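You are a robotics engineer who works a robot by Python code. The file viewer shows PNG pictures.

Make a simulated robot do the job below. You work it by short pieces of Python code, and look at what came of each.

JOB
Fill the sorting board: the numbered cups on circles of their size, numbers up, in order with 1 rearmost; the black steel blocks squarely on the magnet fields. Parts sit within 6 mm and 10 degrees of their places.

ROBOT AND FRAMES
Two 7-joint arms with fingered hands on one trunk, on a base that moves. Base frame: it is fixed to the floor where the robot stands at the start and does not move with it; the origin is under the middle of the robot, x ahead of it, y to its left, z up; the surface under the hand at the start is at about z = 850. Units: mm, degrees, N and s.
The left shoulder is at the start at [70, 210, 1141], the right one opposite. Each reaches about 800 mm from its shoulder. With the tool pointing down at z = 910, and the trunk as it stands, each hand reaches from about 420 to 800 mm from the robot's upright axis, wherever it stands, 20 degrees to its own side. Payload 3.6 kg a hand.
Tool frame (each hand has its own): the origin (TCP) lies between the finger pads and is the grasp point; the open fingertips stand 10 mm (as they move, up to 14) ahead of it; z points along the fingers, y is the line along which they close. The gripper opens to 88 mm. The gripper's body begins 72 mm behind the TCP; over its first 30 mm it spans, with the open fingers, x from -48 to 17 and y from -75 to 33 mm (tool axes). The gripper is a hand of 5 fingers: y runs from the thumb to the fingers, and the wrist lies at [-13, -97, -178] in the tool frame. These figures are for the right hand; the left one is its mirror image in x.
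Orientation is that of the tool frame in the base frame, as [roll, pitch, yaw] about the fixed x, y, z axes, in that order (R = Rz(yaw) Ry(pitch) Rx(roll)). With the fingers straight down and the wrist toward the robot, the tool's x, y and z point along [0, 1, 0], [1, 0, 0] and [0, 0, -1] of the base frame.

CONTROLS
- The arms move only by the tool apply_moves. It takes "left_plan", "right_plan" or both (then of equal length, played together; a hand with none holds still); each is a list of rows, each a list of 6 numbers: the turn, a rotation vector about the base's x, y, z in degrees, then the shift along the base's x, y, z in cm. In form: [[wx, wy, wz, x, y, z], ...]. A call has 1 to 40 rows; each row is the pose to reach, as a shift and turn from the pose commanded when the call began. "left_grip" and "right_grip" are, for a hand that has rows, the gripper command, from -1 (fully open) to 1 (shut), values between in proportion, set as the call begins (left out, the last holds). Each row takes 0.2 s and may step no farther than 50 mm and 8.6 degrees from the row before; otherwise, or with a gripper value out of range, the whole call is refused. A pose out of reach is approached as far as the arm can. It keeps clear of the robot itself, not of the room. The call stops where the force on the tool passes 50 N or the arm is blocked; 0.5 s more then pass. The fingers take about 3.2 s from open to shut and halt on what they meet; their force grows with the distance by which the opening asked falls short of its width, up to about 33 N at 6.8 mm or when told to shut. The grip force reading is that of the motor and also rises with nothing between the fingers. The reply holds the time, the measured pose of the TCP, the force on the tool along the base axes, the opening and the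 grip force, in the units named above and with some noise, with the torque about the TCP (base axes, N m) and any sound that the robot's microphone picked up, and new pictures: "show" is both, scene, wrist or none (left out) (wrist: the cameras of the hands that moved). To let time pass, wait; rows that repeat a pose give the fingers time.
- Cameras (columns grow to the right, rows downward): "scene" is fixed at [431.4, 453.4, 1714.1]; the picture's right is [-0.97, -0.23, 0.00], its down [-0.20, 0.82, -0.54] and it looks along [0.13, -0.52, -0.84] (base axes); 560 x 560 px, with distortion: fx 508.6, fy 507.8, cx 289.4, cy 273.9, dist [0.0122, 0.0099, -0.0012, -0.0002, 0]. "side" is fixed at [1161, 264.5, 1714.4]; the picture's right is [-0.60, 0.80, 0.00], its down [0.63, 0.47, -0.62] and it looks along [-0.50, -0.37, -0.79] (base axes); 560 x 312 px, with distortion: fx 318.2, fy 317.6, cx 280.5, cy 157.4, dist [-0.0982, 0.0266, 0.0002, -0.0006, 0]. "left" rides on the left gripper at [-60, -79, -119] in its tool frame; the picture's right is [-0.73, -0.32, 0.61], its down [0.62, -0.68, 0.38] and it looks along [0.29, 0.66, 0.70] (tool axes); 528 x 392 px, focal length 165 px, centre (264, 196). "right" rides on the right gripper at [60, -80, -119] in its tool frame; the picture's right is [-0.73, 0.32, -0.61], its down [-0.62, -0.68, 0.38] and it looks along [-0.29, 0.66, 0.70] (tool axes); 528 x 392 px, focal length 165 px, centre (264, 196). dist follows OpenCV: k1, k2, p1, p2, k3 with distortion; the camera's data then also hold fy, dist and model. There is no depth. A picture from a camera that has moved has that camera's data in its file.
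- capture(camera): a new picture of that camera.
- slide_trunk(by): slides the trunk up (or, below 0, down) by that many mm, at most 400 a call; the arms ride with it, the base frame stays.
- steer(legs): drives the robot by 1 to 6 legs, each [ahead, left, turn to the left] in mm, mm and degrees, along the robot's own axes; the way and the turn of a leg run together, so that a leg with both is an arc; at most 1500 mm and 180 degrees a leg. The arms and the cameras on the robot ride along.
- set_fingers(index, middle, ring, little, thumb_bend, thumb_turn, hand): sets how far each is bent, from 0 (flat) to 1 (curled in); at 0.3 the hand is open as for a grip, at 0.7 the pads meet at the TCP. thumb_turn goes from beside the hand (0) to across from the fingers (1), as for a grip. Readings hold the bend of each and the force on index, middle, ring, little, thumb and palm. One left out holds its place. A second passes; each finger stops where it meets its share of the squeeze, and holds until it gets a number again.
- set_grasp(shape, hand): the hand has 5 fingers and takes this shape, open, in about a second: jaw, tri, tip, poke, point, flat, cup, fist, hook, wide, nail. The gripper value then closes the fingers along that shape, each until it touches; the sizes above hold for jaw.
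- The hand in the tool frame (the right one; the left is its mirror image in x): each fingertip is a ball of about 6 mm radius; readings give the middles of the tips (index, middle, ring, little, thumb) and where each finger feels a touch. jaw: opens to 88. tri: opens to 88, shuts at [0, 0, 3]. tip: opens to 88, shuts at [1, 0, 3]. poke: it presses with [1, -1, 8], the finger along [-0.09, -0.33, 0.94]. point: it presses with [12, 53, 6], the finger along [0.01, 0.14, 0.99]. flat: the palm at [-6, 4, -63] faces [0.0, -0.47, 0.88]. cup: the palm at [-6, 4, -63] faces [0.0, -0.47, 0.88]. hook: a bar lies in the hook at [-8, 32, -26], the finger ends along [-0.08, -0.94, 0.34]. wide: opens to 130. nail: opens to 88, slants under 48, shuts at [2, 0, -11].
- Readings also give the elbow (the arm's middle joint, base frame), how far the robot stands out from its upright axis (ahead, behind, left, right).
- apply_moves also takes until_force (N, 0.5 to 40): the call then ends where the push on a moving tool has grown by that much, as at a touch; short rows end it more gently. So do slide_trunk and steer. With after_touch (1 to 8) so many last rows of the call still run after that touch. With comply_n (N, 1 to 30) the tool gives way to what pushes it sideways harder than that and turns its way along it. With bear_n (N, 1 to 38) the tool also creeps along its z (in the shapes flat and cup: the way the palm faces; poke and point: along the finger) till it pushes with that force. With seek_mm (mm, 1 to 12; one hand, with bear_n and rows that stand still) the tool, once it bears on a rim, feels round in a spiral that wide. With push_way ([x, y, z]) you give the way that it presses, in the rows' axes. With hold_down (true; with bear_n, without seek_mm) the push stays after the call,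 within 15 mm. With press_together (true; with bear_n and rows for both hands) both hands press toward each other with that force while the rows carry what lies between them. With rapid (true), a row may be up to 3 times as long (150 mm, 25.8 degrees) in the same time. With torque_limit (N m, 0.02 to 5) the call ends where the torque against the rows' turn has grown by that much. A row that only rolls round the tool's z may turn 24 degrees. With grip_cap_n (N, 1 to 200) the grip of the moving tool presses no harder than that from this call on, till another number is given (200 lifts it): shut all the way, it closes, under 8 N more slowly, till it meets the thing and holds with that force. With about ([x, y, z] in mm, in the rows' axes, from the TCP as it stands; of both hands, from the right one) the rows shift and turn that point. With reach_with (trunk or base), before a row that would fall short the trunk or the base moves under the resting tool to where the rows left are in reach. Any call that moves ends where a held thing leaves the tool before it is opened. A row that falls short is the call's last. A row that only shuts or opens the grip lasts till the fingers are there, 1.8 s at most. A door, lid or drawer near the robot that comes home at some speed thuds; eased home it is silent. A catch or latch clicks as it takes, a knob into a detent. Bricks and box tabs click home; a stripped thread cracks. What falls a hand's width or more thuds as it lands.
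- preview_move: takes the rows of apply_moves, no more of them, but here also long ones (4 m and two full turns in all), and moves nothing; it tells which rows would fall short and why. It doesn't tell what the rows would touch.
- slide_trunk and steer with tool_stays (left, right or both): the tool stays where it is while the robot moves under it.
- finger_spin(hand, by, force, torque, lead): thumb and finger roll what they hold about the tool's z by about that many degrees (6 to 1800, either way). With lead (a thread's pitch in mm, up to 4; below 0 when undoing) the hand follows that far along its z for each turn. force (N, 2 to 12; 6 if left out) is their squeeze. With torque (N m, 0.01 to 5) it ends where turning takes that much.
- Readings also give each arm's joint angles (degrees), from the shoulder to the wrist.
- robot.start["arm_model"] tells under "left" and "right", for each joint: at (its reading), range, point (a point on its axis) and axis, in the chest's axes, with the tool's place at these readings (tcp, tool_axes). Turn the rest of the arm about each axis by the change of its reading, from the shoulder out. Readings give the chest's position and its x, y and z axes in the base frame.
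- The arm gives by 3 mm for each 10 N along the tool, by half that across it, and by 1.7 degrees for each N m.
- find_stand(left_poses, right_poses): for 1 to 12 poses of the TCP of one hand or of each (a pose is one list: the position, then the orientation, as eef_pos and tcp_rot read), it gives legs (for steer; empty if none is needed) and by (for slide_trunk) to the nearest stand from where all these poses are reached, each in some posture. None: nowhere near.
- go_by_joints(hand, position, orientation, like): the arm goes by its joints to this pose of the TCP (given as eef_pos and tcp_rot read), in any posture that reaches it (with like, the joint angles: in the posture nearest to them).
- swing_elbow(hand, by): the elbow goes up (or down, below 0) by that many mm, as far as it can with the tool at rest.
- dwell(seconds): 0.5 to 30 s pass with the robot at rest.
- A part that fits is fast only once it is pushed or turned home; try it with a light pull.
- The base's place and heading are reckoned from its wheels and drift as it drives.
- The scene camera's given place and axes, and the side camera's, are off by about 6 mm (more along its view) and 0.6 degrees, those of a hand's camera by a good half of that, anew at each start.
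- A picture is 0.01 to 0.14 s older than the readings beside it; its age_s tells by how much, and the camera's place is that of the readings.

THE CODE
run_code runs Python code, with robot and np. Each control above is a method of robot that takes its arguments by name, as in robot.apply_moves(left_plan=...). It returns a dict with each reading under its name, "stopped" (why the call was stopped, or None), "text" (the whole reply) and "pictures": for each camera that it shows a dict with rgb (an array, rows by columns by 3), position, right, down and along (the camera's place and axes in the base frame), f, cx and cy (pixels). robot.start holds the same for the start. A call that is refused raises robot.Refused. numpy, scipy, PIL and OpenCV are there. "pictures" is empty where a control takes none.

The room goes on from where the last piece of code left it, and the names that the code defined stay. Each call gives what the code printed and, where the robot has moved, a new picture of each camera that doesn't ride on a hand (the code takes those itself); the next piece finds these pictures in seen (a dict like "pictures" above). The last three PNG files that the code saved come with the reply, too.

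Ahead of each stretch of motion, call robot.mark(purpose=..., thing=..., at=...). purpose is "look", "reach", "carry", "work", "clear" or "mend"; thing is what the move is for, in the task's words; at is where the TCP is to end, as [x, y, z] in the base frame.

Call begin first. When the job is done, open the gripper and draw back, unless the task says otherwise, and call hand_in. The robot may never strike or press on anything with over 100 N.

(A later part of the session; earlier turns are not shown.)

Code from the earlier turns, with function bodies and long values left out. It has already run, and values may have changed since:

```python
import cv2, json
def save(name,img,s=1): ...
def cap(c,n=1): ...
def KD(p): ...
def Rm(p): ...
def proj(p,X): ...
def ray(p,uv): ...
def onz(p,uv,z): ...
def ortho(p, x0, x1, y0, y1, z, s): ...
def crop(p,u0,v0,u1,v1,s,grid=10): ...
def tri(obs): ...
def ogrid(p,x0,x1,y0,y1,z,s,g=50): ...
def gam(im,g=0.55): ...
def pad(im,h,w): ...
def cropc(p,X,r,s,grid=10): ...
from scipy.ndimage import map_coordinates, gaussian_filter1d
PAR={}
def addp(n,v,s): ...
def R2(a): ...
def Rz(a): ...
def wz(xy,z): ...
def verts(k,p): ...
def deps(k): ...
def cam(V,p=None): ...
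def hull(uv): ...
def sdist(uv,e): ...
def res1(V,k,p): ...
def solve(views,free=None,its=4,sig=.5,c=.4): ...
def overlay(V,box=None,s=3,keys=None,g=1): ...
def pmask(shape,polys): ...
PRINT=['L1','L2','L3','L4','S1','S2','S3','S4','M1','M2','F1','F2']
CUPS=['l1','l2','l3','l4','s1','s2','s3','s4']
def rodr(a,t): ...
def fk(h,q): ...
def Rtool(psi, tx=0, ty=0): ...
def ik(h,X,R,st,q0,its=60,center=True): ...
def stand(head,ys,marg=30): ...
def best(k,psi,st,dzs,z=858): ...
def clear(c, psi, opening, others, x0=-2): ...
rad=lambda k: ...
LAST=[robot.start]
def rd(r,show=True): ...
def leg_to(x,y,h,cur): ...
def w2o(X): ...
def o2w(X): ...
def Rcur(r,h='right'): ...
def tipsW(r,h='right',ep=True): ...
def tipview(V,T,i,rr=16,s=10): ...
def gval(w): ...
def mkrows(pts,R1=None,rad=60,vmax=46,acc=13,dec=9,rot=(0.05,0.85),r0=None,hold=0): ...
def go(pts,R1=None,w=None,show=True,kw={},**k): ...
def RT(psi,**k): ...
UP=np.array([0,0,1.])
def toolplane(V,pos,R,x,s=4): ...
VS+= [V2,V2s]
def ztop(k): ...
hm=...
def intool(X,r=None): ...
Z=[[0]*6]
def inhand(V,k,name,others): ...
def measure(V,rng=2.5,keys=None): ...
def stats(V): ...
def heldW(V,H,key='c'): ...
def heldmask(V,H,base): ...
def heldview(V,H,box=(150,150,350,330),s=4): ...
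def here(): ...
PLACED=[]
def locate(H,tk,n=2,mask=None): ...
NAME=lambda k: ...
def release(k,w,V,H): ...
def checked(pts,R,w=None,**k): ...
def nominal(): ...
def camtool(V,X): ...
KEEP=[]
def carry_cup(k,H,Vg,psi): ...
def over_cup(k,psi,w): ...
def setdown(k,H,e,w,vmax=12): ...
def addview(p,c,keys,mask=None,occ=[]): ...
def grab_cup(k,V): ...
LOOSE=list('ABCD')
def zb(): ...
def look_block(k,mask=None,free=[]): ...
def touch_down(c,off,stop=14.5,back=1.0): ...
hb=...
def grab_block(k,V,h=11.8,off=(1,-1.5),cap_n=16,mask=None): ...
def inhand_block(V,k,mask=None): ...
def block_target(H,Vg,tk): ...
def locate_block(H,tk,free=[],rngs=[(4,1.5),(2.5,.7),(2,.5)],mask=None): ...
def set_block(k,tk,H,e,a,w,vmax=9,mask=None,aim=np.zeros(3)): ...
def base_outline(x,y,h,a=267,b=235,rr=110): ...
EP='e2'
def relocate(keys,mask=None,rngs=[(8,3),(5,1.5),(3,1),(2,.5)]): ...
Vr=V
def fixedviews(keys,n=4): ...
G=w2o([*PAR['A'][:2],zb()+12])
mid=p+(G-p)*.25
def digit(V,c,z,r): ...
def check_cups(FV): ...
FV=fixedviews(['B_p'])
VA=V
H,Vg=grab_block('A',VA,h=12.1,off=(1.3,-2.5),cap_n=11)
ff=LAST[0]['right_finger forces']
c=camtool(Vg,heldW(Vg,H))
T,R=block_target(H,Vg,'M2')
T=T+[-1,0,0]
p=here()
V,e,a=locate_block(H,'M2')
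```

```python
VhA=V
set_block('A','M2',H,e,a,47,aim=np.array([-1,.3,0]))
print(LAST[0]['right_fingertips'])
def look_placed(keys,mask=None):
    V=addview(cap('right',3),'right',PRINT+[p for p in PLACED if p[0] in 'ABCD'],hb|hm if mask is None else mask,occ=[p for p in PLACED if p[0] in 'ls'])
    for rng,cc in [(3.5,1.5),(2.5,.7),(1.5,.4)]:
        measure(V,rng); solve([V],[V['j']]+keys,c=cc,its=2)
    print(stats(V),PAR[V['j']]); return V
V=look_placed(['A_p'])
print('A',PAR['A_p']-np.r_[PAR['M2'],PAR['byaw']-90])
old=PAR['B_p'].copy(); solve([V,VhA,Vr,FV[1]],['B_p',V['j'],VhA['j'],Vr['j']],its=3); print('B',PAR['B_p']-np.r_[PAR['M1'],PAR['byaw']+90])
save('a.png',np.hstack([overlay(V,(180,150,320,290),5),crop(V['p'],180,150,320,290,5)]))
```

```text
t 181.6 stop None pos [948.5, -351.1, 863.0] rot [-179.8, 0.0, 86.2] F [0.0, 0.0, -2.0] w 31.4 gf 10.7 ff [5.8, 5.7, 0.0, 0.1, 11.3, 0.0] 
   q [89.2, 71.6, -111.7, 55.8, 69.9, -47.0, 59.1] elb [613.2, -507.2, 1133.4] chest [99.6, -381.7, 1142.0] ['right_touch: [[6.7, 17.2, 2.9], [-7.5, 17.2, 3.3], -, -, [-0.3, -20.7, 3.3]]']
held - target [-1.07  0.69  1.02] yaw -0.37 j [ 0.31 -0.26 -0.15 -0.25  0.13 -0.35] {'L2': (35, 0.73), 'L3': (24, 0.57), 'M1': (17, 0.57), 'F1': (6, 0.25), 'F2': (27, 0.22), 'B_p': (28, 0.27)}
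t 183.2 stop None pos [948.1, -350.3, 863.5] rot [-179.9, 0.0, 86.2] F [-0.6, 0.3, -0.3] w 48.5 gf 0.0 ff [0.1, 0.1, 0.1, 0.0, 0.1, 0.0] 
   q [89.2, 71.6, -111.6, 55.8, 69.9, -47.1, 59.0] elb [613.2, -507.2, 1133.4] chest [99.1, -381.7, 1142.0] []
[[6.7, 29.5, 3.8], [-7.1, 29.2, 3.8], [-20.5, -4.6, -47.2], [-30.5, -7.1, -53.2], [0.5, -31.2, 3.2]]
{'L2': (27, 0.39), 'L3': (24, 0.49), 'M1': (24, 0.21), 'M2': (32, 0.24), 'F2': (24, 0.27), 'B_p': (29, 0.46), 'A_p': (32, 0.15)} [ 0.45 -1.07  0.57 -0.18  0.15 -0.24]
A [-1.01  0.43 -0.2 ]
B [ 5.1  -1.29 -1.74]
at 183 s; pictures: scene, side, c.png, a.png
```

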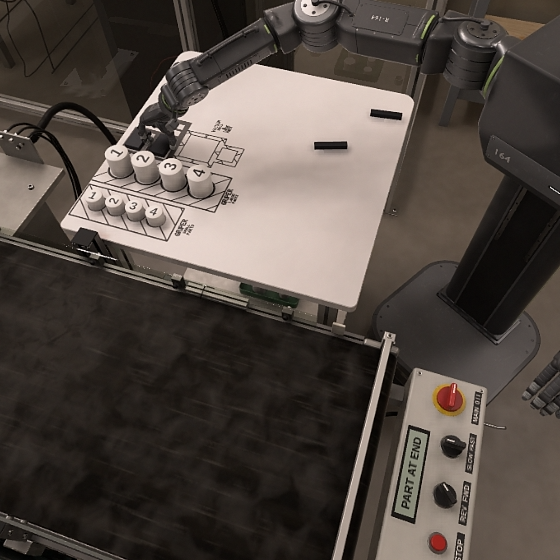

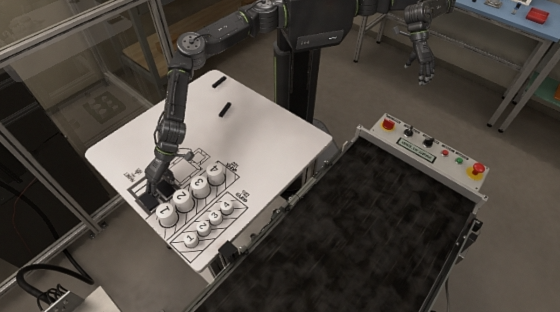

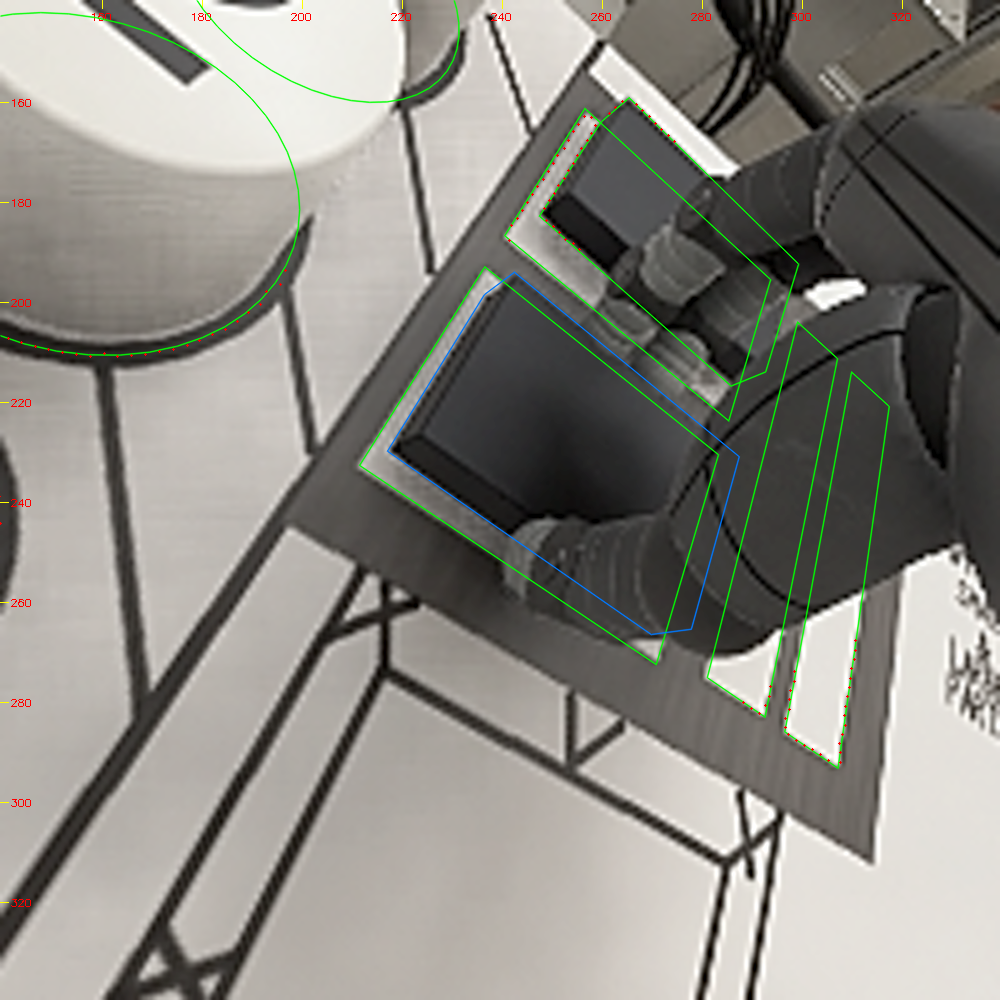

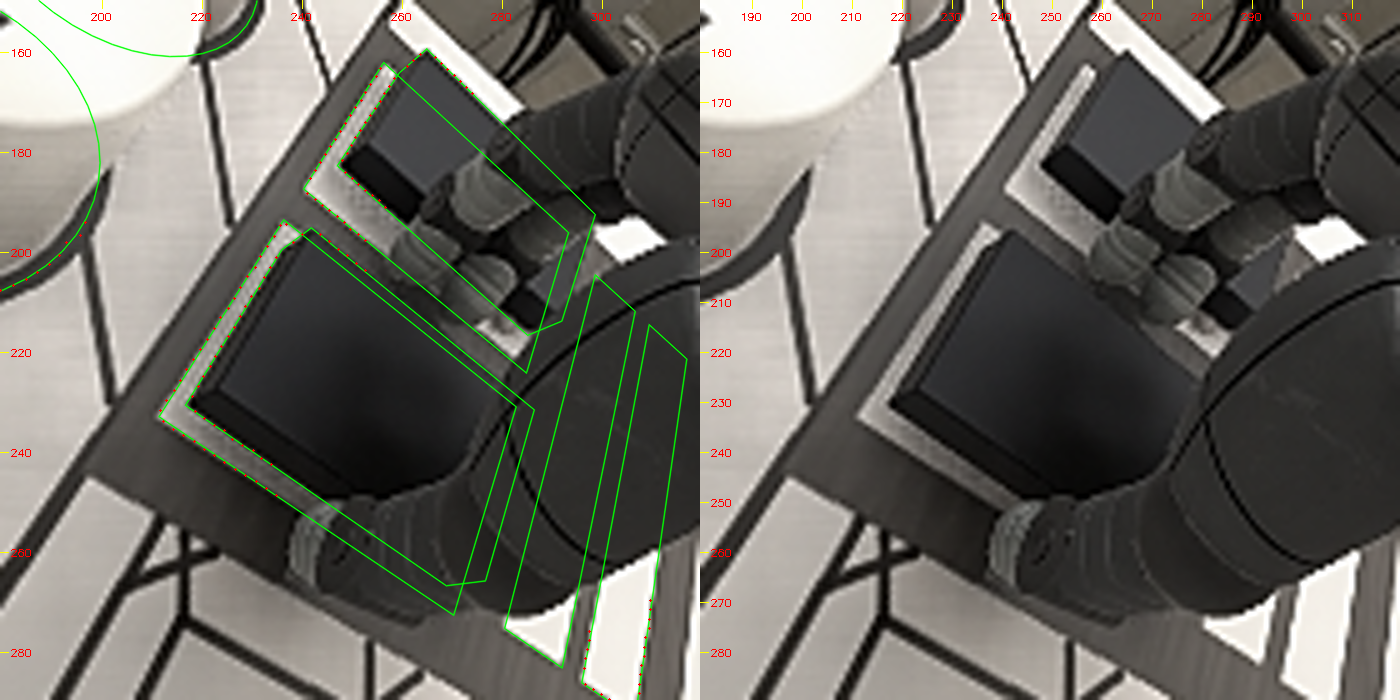

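```python
ux=Rz(PAR['byaw'][0])[:,0]
farB=np.r_[PAR['B_p'][:2],zb()]+ux*18.7
c=camtool(V,farB); p=here(); d=Rcur(LAST[0])@np.r_[c[0]-1,c[1]-43,0]; print(c,d)
print(robot.preview_move(right_plan=mkrows([p+UP*25,p+d+UP*25,p+d-UP*3]))['text'])
robot.mark(purpose='mend',thing=NAME('B'),at=(p+d-ux*9-UP*2).tolist())
r=checked([p+UP*25,p+d+UP*23],None,rad=[(8,12)],vmax=12,acc=3,dec=5)
r=rd(robot.set_fingers(index=.26,middle=.26,thumb_bend=.05,hand='right')); print(r['right_fingertips'])
V=addview(cap('right',3),'right',PRINT+['A_p','B_p'],hm,occ=[p for p in PLACED if p[0] in 'ls'])
save('a.png',overlay(V,(120,120,360,360),4))
```

```text
[-1.45 78.83 15.12] [35.59 -4.82 -0.06]
every row is in reach
right fingertips at the last pose, as now bent (base frame): [[1013.0, -351.0, 856.0], [1013.0, -365.0, 856.0], [978.0, -377.0, 907.0], [975.0, -387.0, 913.0], [953.0, -354.0, 857.0]]
t 185.3 stop None pos [983.1, -355.5, 885.2] rot [-179.8, 0.0, 86.2] F [0.8, -0.4, 0.2] w 48.5 gf 0.2 ff [0.1, 0.1, 0.0, 0.0, 0.0, 0.0] 
   q [86.4, 64.3, -106.7, 36.8, 80.7, -46.7, 42.5] elb [619.9, -468.2, 1122.9] chest [99.3, -381.5, 1142.0] []
t 186.6 stop None pos [983.0, -355.6, 884.9] rot [-179.9, 0.0, 86.2] F [0.1, -0.2, -0.2] w 93.5 gf 0.0 ff [0.0, 0.0, 0.0, 0.0, 0.0, 0.0] 
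   q [86.4, 64.3, -106.8, 37.0, 80.6, -46.6, 42.8] elb [619.9, -468.2, 1122.9] chest [99.2, -381.6, 1142.0] []
[[4.5, 45.1, 2.9], [-9.2, 52.7, 2.1], [-20.5, -5.8, -46.7], [-30.5, -6.6, -51.9], [-4.6, -63.2, -4.3]]
at 187 s; pictures: scene, side, a.png
```

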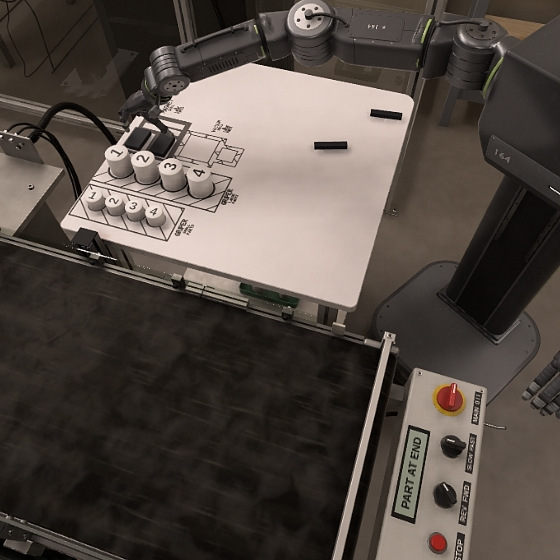

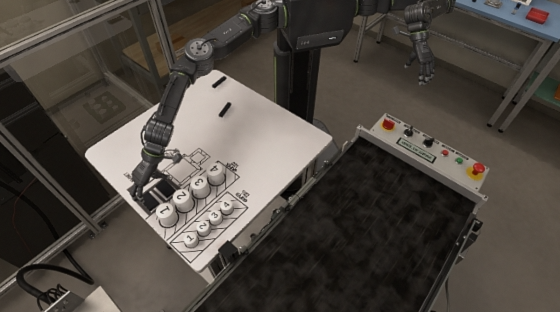

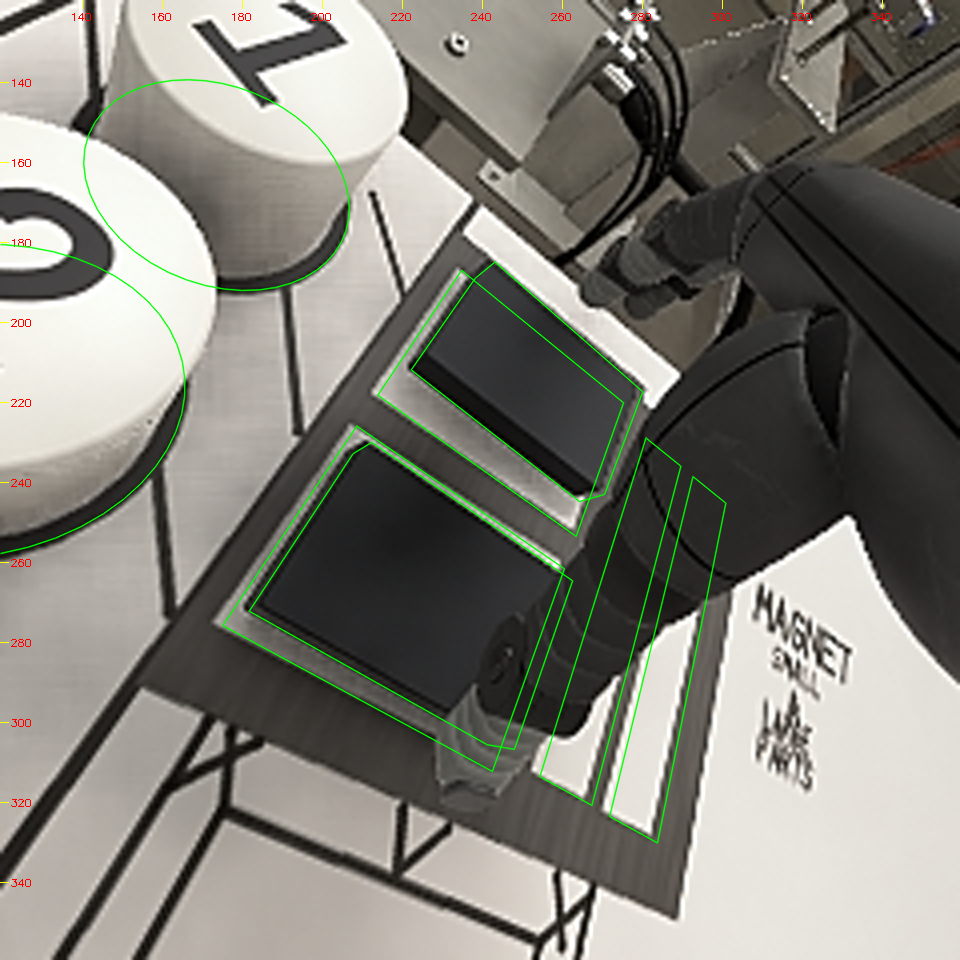

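```python
print(LAST[0]['right_bend']); pv=robot.preview_move(right_plan=Z); print(pv)
import re
def tips_now():
    t=robot.preview_move(right_plan=Z)['text']; T=np.array(json.loads(t[t.index('[['):t.index(']]')+2])); return (T-here())@Rcur(LAST[0])
print(tips_now())
hw=pmask((392,528),[[(260,190),(272,170),(312,154),(345,158),(432,190),(528,170),(528,392),(385,392),(378,302),(332,255),(285,285),(268,310),(245,345),(222,340),(222,295),(240,268),(268,238),(280,212),(266,203)]])
V=look_placed(['A_p','B_p'],hw)
print('A',PAR['A_p']-np.r_[PAR['M2'],PAR['byaw']-90],'B',PAR['B_p']-np.r_[PAR['M1'],PAR['byaw']+90])
print('B far face',camtool(V,np.r_[PAR['B_p'][:2],zb()]+ux*18.7),'wanted',camtool(V,np.r_[PAR['M1'],zb()]+ux*18.7),'A near face',camtool(V,np.r_[PAR['A_p'][:2],zb()]-ux*18.7))
save('a.png',overlay(V,(120,120,360,360),4))
```

```text
[0.35, 0.28, 0.95, 0.96, 0.04, 0.99]
{'stopped': None, 'text': 'every row is in reach\nright fingertips at the last pose, as now bent (base frame): [[1029.0, -354.0, 883.0], [1036.0, -369.0, 884.0], [977.0, -377.0, 933.0], [975.0, -387.0, 938.0], [921.0, -357.0, 890.0]]', 'every row is in reach': '', 'right fingertips at the last pose, as now bent (base frame)': [[1029.0, -354.0, 883.0], [1036.0, -369.0, 884.0], [977.0, -377.0, 933.0], [975.0, -387.0, 938.0], [921.0, -357.0, 890.0]], 'pictures': {}}
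[[  4.65  45.8    1.82]
 [ -9.86  53.77   0.81]
 [-21.75  -4.65 -48.09]
 [-31.86  -5.99 -53.09]
 [ -5.51 -61.78  -4.99]]
{'L1': (18, 0.47), 'L2': (32, 0.46), 'L3': (28, 0.44), 'S1': (15, 0.47), 'M1': (44, 0.42), 'M2': (41, 0.37), 'F2': (37, 0.25), 'B_p': (68, 0.57), 'A_p': (54, 0.21)} [ 0.5  -0.95  0.87 -0.12  0.21 -0.33]
A [-1.35  0.49 -0.3 ] B [ 5.17 -1.37 -1.5 ]
B far face [ 1.42 44.07 36.58] wanted [ 2.4  38.81 36.61] A near face [  2.12 -57.1   37.12]
at 187 s; pictures: scene, side, a.png
```

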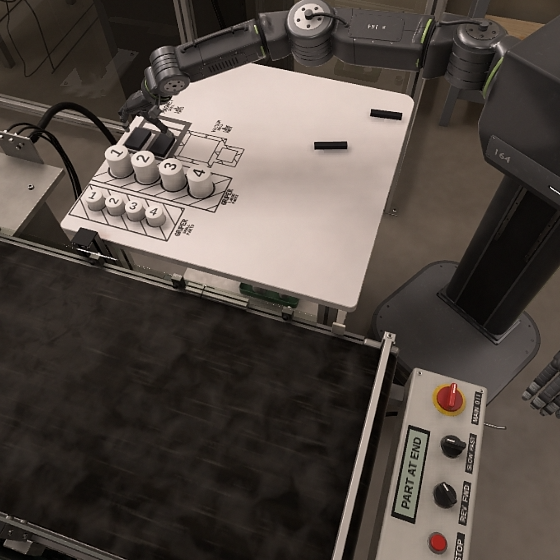

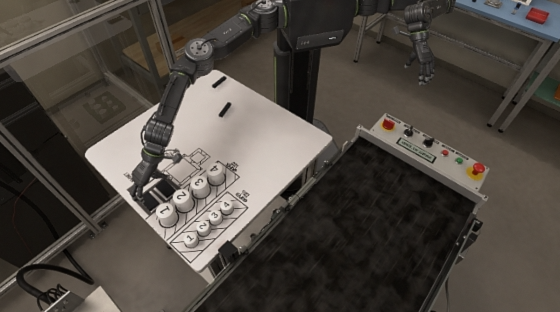

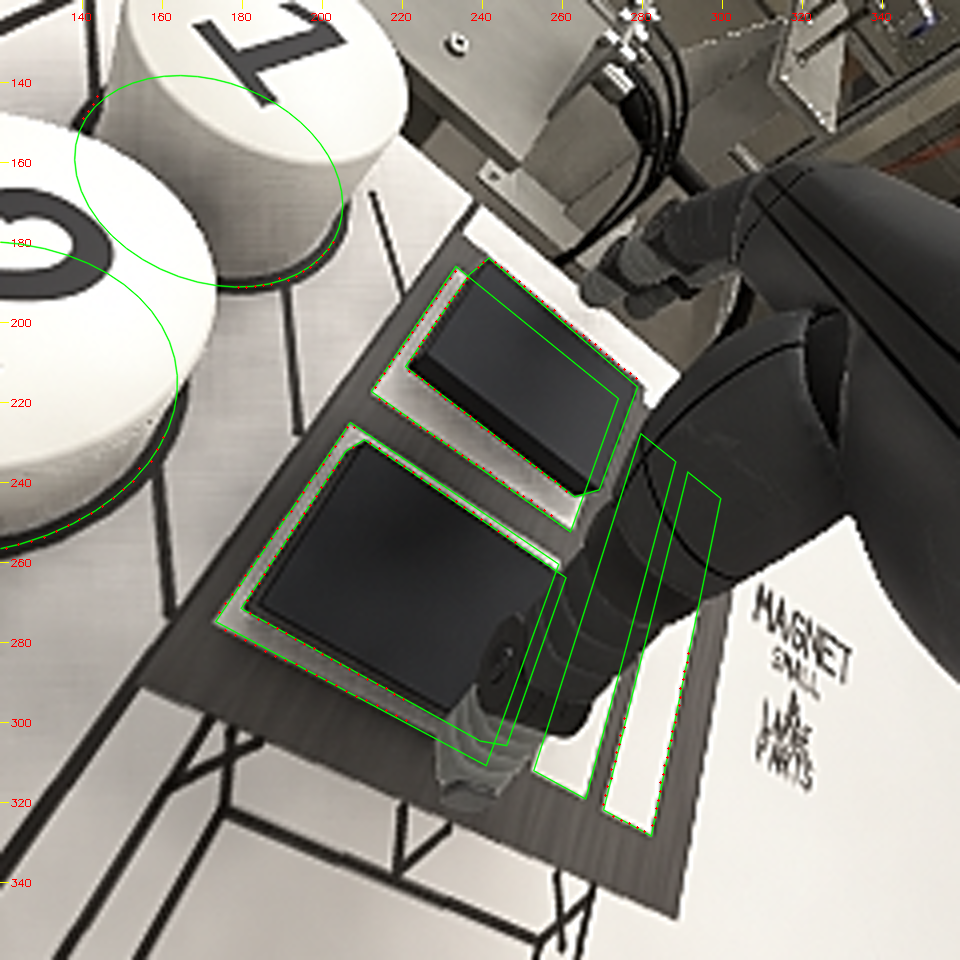

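```python
r=rd(robot.set_fingers(index=.24,middle=.25,thumb_bend=0,hand='right')); print(r['right_fingertips'],r['right_bend']); print(tips_now())
```

```text
t 187.6 stop None pos [983.0, -355.6, 884.9] rot [-179.9, 0.0, 86.2] F [0.1, 0.1, 0.5] w 105.0 gf 0.1 ff [0.1, 0.0, 0.1, 0.0, 0.0, 0.0] 
   q [86.4, 64.3, -106.8, 37.0, 80.6, -46.6, 42.8] elb [619.9, -468.2, 1122.9] chest [99.2, -381.6, 1142.0] []
[[5.2, 56.1, 0.2], [-9.1, 57.0, 1.7], [-20.5, -5.8, -46.7], [-30.5, -6.6, -51.9], [-5.4, -63.7, -5.2]] [0.25, 0.25, 0.95, 0.96, 0.05, 1.0]
[[  5.37  56.77  -1.2 ]
 [ -9.59  57.76   0.8 ]
 [-21.75  -4.65 -48.09]
 [-31.86  -5.99 -53.09]
 [ -5.57 -62.78  -4.99]]
at 188 s; pictures: scene, side
```

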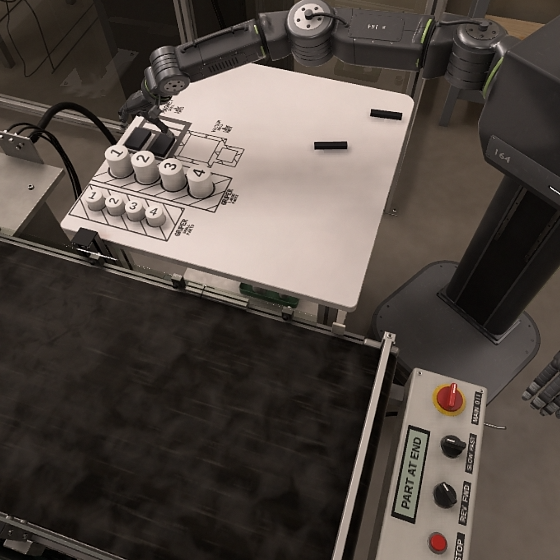

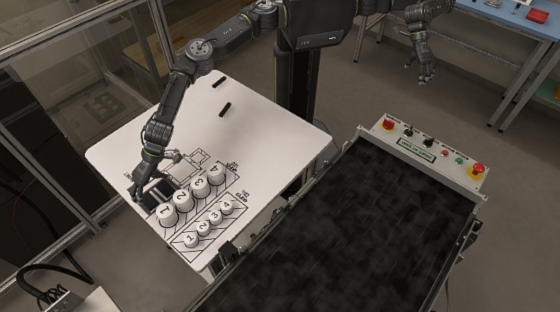

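```python
p=here(); Rr=Rcur(LAST[0])
r=checked([p+Rr@[.5,-2,26.6],p+Rr@[1.5,-10.7,26.6]],None,rad=[(2,1.5)],vmax=8,acc=4,dec=1)
V=look_placed(['A_p'],hw)
PAR['B_p'][:2]=PAR['M1']+[1,-1]; V=look_placed(['A_p','B_p'],hw)
print('A',PAR['A_p']-np.r_[PAR['M2'],PAR['byaw']-90],'B',PAR['B_p']-np.r_[PAR['M1'],PAR['byaw']+90],r['right_fingertips'])
print('B far face',camtool(V,np.r_[PAR['B_p'][:2],zb()]+ux*18.7))
save('a.png',np.hstack([overlay(V,(170,150,320,320),4),crop(V['p'],170,150,320,320,4)]))
```

```text
t 190.2 stop None pos [973.5, -353.7, 858.9] rot [-179.9, -0.1, 86.1] F [1.6, -0.5, 0.7] w 107.9 gf 0.4 ff [0.1, 0.3, 0.0, 0.0, 0.1, 0.0] 
   q [86.7, 65.3, -113.4, 41.8, 80.8, -43.0, 49.1] elb [617.4, -473.0, 1121.4] chest [99.6, -383.7, 1141.5] []
{'L1': (10, 0.43), 'L2': (32, 0.51), 'L3': (23, 0.54), 'S1': (16, 0.46), 'M1': (39, 0.42), 'M2': (36, 0.29), 'F1': (23, 0.3), 'F2': (47, 0.21), 'B_p': (21, 0.73), 'A_p': (49, 0.24)} [-0.57 -0.45  0.23 -0.21  0.19 -0.26]
{'L1': (10, 0.42), 'L2': (32, 0.52), 'L3': (24, 0.6), 'S1': (16, 0.5), 'M1': (39, 0.41), 'M2': (36, 0.27), 'F1': (23, 0.3), 'F2': (47, 0.21), 'B_p': (38, 0.1), 'A_p': (49, 0.23)} [-0.49 -0.46  0.26 -0.2   0.23 -0.26]
A [-1.11  0.38 -0.23] B [ 0.31 -0.52  0.69] [[5.7, 58.9, -2.2], [-9.1, 57.0, 1.7], [-20.5, -5.8, -46.7], [-30.5, -6.6, -51.9], [-5.4, -63.7, -5.2]]
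B far face [ 0.29 49.59 10.02]
at 190 s; pictures: scene, side, a.png
```

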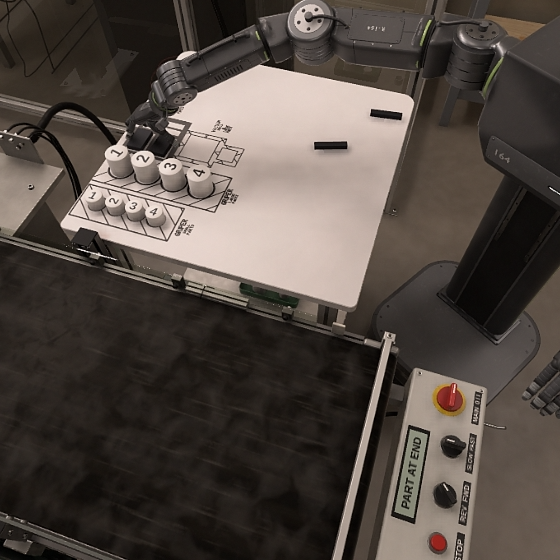

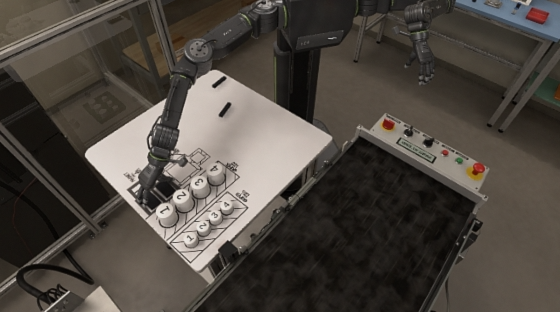

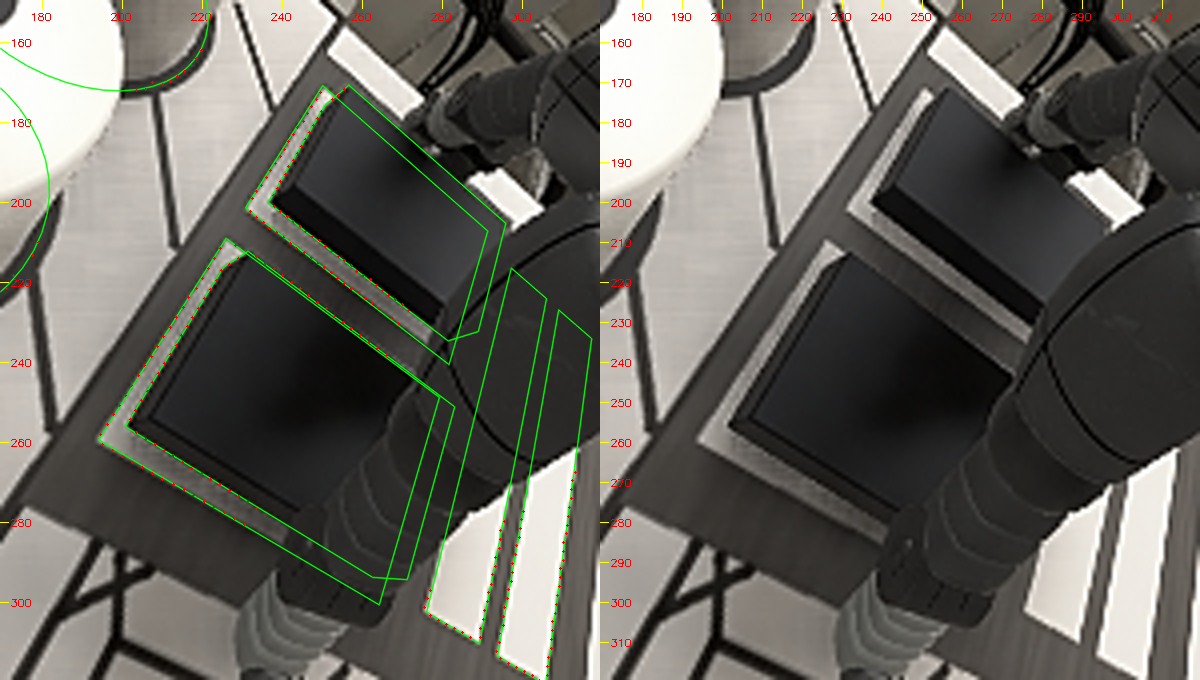

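```python
p=here(); Rr=Rcur(LAST[0]); G=w2o([*PAR['C'][:2],zb()+12]); BACK=np.array([145.,0,0])
a1=p+Rr@[0,3,-8]; a2=p+Rr@[0,3,-56]
robot.mark(purpose='reach',thing=NAME('C'),at=G.tolist())
r=checked([a1,a2,G+BACK+UP*45],RT(PAR['C'][2]),rad=[(4,4),(24,50)],rot=(.25,1),acc=4.5,dec=9)
r=rd(robot.set_grasp(shape='tip',hand='right')); print(r['right_fingertips'],r['right_bend'])
WORK=list(LAST[0]['robot x, y, heading']); WORKw=np.r_[o2w(WORK[:2]),WORK[2]+PAR[EP][2]]
leg=leg_to(WORK[0]-BACK[0],WORK[1],WORK[2],WORK); print(leg)
r=rd(robot.steer(legs=[leg])); print(r['text'][-420:])
addp('e3',PAR['e2'],[10,10,1]); EP='e3'
print(r['right_fingertips'])
V=look_block('C',mask=hm,free=[EP]); print(PAR[EP])
save('a.png',overlay(V,None,2.4))
```

```text
t 194.5 stop None pos [703.0, -453.7, 909.2] rot [179.9, 0.2, 105.8] F [0.5, 0.3, -0.4] w 106.9 gf 0.0 ff [0.0, 0.1, 0.0, 0.0, 0.1, 0.0] 
   q [100.1, 126.7, -106.8, 128.8, 51.6, -61.3, 51.0] elb [434.3, -723.4, 1104.8] chest [97.5, -384.4, 1143.0] []
t 195.4 stop None pos [703.2, -453.6, 909.1] rot [179.9, 0.2, 105.8] F [0.6, 1.0, 0.3] w 88.0 gf 0.1 ff [0.1, 0.0, 0.0, 0.1, 0.1, 0.1] 
   q [100.1, 126.7, -106.8, 128.8, 51.6, -61.3, 51.0] elb [434.3, -723.4, 1104.8] chest [97.4, -384.4, 1143.0] []
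[[0.5, 50.1, 2.4], [-7.4, -2.9, -37.2], [-20.8, -5.3, -47.1], [-30.5, -6.6, -51.9], [0.3, -49.4, 1.5]] [0.3, 0.91, 0.95, 0.96, 0.29, 0.97]
[-81.92021549661601, 119.6414572503528, 0.0]
t 196.9 stop None pos [563.3, -455.6, 906.0] rot [180.0, 0.1, 105.4] F [0.7, 0.7, 0.2] w 88.0 gf 0.0 ff [0.1, 0.0, 0.0, 0.0, 0.0, 0.0] 
   q [100.1, 126.6, -107.0, 128.7, 51.5, -61.2, 51.1] elb [293.9, -725.9, 1108.2] chest [-40.9, -383.8, 1142.9] []
-5.3, -47.1], [-30.5, -6.6, -51.9], [0.3, -49.4, 1.5]]
right_joint angles: [100.1, 126.6, -107.0, 128.7, 51.5, -61.2, 51.1]
right_elbow: [293.9, -725.9, 1108.2]
trunk travel left (down, up): [-679.0, 261.0]
robot x, y, heading: [-43.6, -380.0, 55.1]
stands out: [486.0, 267.0, 561.0, 593.0]
chest position: [-40.9, -383.8, 1142.9]
chest axes: [[0.5708, 0.8211, -0.0024], [-0.8211, 0.5708, 0.0027], [0.0036, 0.0005, 1.0]]
[[0.8, 48.9, 2.4], [-8.1, -2.3, -38.6], [-20.8, -5.3, -47.1], [-30.5, -6.6, -51.9], [0.3, -49.4, 1.5]]
j [ 0.02  0.01 -1.09 -0.12  0.01 -0.  ] {'C': (78, 0.49), 'F1': (19, 0.28), 'F2': (20, 0.26), 'A_p': (21, 0.21)} 
bottom centre in tool [ 3.09 -5.26 56.16] by readings [ 2.75 -5.36 57.19] long axis in tool [ 0.57 57.3  -0.04]
[ 3.18  0.57 -0.26]
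at 197 s; pictures: scene, side, a.png
```

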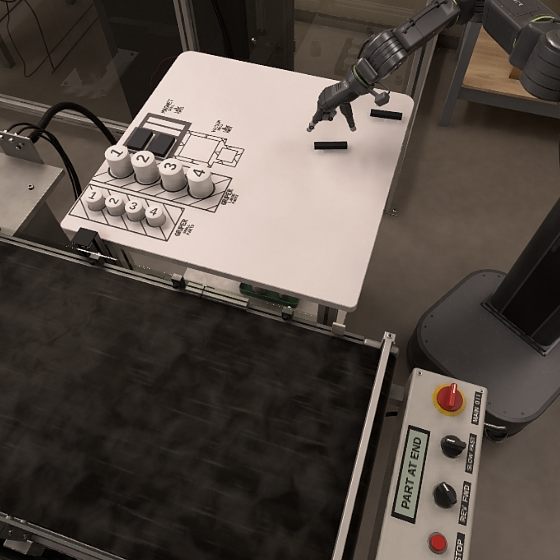

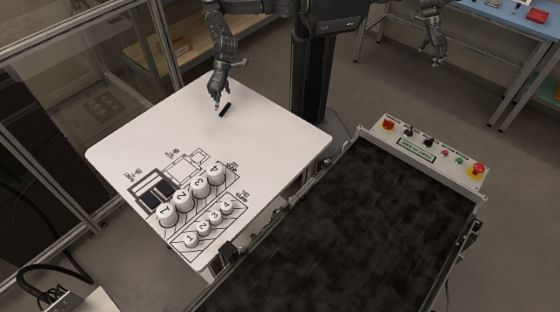

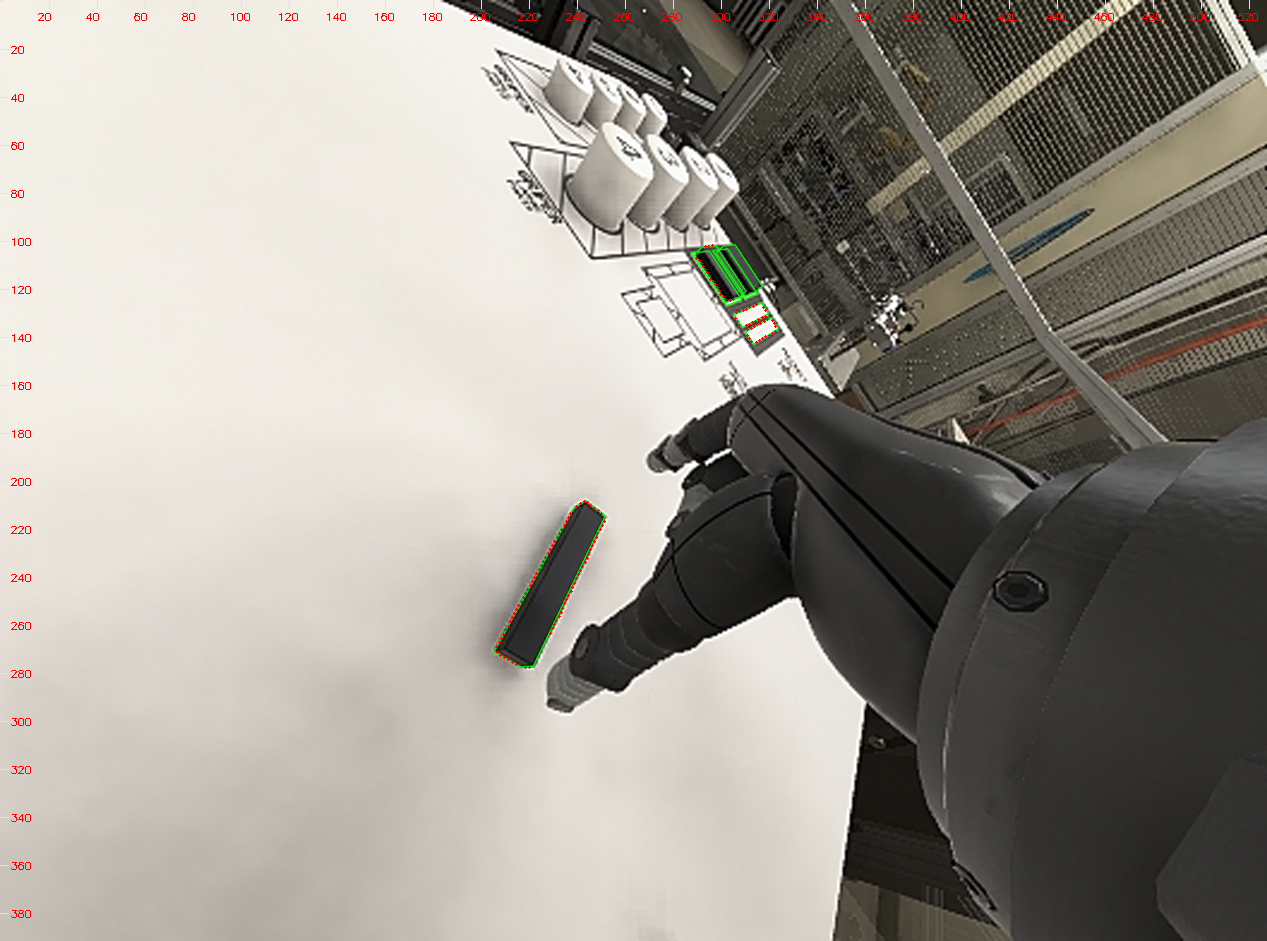

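```python
FV=fixedviews(['C','D']); FV[1]['keys']=['C']; FV[1]['mask']=pmask((312,560),[[(205,60),(232,60),(222,110),(212,112)]])
for _ in range(2):
    for v in FV+[V]: measure(v,1.5)
    sd=solve(VS[:4]+FV+[V],['C','D','dbar',EP,V['j']],its=3)
print(PAR['dbar'],sd['dbar'],PAR['C'],PAR['D'],PAR[EP],PAR[V['j']],stats(V))
def intool_block(V,k):
    c=camtool(V,[*PAR[k][:2],zb()]); d=camtool(V,np.r_[PAR[k][:2],zb()]+Rz(PAR[k][2])[:,0])-c; return c,d
def align_bar(V,k,h,**kw):
    c,d=intool_block(V,k); Rr=Rcur(LAST[0]); a=np.degrees(np.arctan(d[0]/d[1])); print('before',c,a)
    return checked([here()+Rr@((c-[1.1,-1.0,h])*[.9,.9,1])],Rz(a)@Rr if abs(a)>.5 else None,rot=(0,.8),**kw)
r=align_bar(V,'C',28,vmax=14,acc=8,dec=4)
V=look_block('C',mask=hm,free=[EP]); print(r['right_fingertips'])
save('a.png',overlay(V,(170,160,330,320),6))
```

```text
[77.42 14.75 10.8 ] [0.38 0.26 0.36] [ 559.2  -453.6    15.54] [ 448.55 -592.42    3.36] [ 2.64  0.35 -0.23] [ 0.01  0.01 -0.92 -0.08  0.01  0.  ] {'C': (77, 0.14), 'F1': (19, 0.27), 'F2': (20, 0.27), 'A_p': (21, 0.21)}
before [ 2.41 -4.88 56.3 ] 0.36002002584026366
t 198.3 stop None pos [557.5, -453.4, 879.4] rot [179.9, 0.2, 105.4] F [0.0, -0.4, 0.0] w 88.0 gf 0.1 ff [0.0, 0.1, 0.1, 0.0, 0.0, 0.0] 
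   q [99.8, 126.1, -112.9, 128.0, 46.1, -57.2, 54.7] elb [293.8, -725.1, 1104.4] chest [-45.9, -383.1, 1142.9] []
j [ 0.01  0.   -0.65 -0.07  0.06 -0.  ] {'C': (59, 0.16), 'F1': (18, 0.31), 'F2': (17, 0.3), 'B_p': (16, 0.94), 'A_p': (20, 0.23)} 
bottom centre in tool [-0.66  0.73 29.9 ] by readings [-0.79  0.53 30.6 ] long axis in tool [ 0.39 57.3   0.02]
[[0.8, 48.9, 2.4], [-8.1, -2.3, -38.6], [-20.8, -5.3, -47.1], [-30.5, -6.6, -51.9], [0.3, -49.4, 1.5]]
at 198 s; pictures: scene, side, a.png
```

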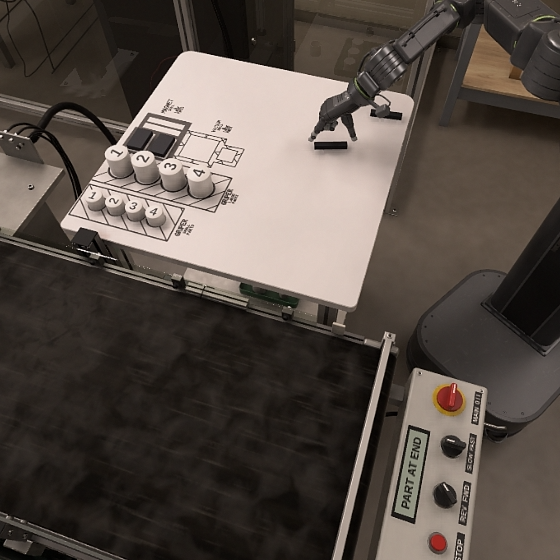

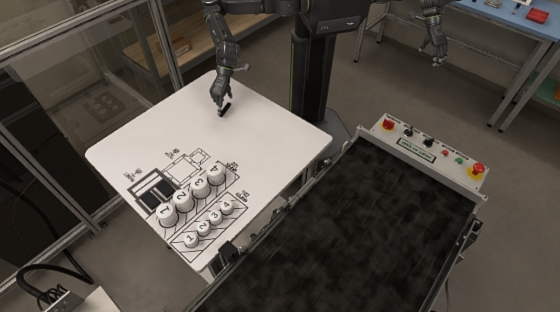

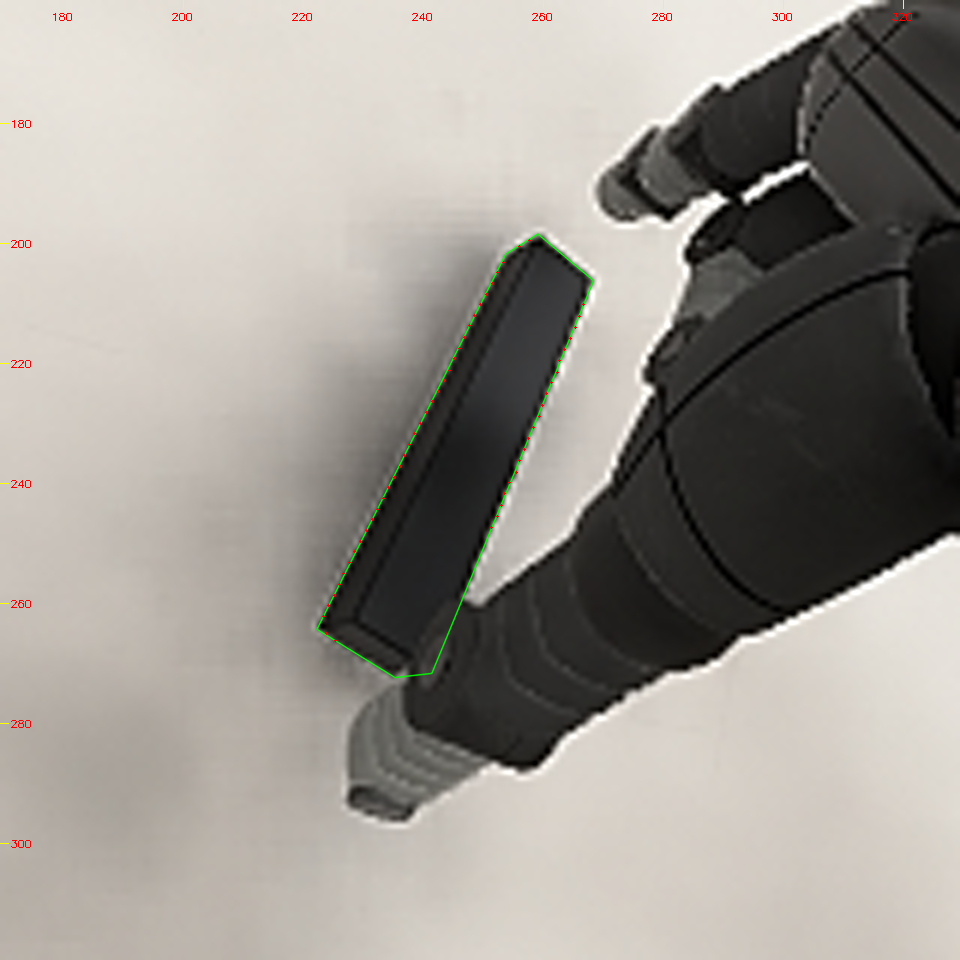

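```python
ht=pmask((392,528),[[(262,192),(272,170),(312,154),(345,158),(432,190),(528,170),(528,392),(385,392),(378,302),(332,255),(285,282),(258,293),(226,298),(224,272),(232,262),(245,252),(268,238),(275,212),(270,203)]])
def lower_on_bar(V,k,h=10.7):
    c,d=intool_block(V,k); Rr=Rcur(LAST[0]); a=np.degrees(np.arctan(d[0]/d[1]))
    psi=np.degrees(np.arctan2(Rr[1,1],Rr[0,1]))+a
    r=checked([here()+Rr@((c-[1.1,-1.0,c[2]-7])*[.9,.9,1]),here()+Rr@((c-[1.1,-1.0,h])*[.9,.9,1])],Rtool(psi,tx=1),rad=3,rot=(0,.6),vmax=8,acc=5,dec=2)
    V=look_block(k,mask=ht,free=[EP]); c,d=intool_block(V,k)
    save('b.png',overlay(V,(170,160,330,320),5)); KEEP[:]=[V]
    assert abs(c[0]-1.1)<2 and abs(c[1]+1)<3 and c[2]<12 and r['right_contact_force'][2]<4,'check'
    return V
def close_bar(k):
    r=rd(robot.apply_moves(right_plan=Z,right_grip=1,grip_cap_n=8)); print(r['right_fingertips'])
    Vg=addview(cap('right',3),'right',[k],ht); H=inhand_block(Vg,k,ht); H['R']=Rcur(r)
    save('a.png',heldview(Vg,H,(170,160,330,320),5)); return H,Vg
V=lower_on_bar(V,'C')
H,Vg=close_bar('C')
```

```text
t 200.2 stop None pos [559.7, -455.4, 859.0] rot [179.0, -0.1, 105.9] F [-0.3, 0.1, -0.6] w 88.0 gf 0.1 ff [0.0, 0.0, 0.1, 0.0, 0.0, 0.0] 
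   q [101.3, 126.3, -117.8, 126.4, 42.3, -53.5, 55.6] elb [293.3, -723.4, 1099.5] chest [-45.9, -383.1, 1143.0] []
j [-0.02  0.01 -0.24 -0.07 -0.07  0.01] {'C': (47, 0.16), 'F1': (16, 0.24), 'F2': (17, 0.21), 'A_p': (21, 0.24)} 
bottom centre in tool [ 1.23  1.25 10.13] by readings [ 1.07  1.34 10.22] long axis in tool [-0.24 57.29  1.04]
t 201.9 stop None pos [559.4, -455.4, 859.5] rot [179.1, -0.1, 105.8] F [-0.5, 0.1, 1.8] w 76.3 gf 7.7 ff [7.7, 0.0, 0.1, 0.1, 8.3, 0.0] 
   q [101.3, 126.3, -117.6, 126.4, 42.4, -53.7, 55.5] elb [293.3, -723.4, 1099.5] chest [-46.2, -383.1, 1143.0] ['right_touch: [[0.9, 39.0, -1.5], -, -, -, [0.6, -39.1, -1.8]]']
[[-0.5, 43.0, 3.5], [-8.1, -3.5, -46.3], [-19.4, -6.2, -50.5], [-29.7, -7.4, -55.9], [-0.3, -44.0, 2.4]]
shift [-0.02  0.06  0.  ] {'Cg': (48, 0.12), 'F1': (16, 0.16), 'F2': (16, 0.12)} in tool [ 1.04  1.22 10.85] [-0.16 57.29  1.02]
at 202 s; pictures: scene, side, b.png, a.png
```

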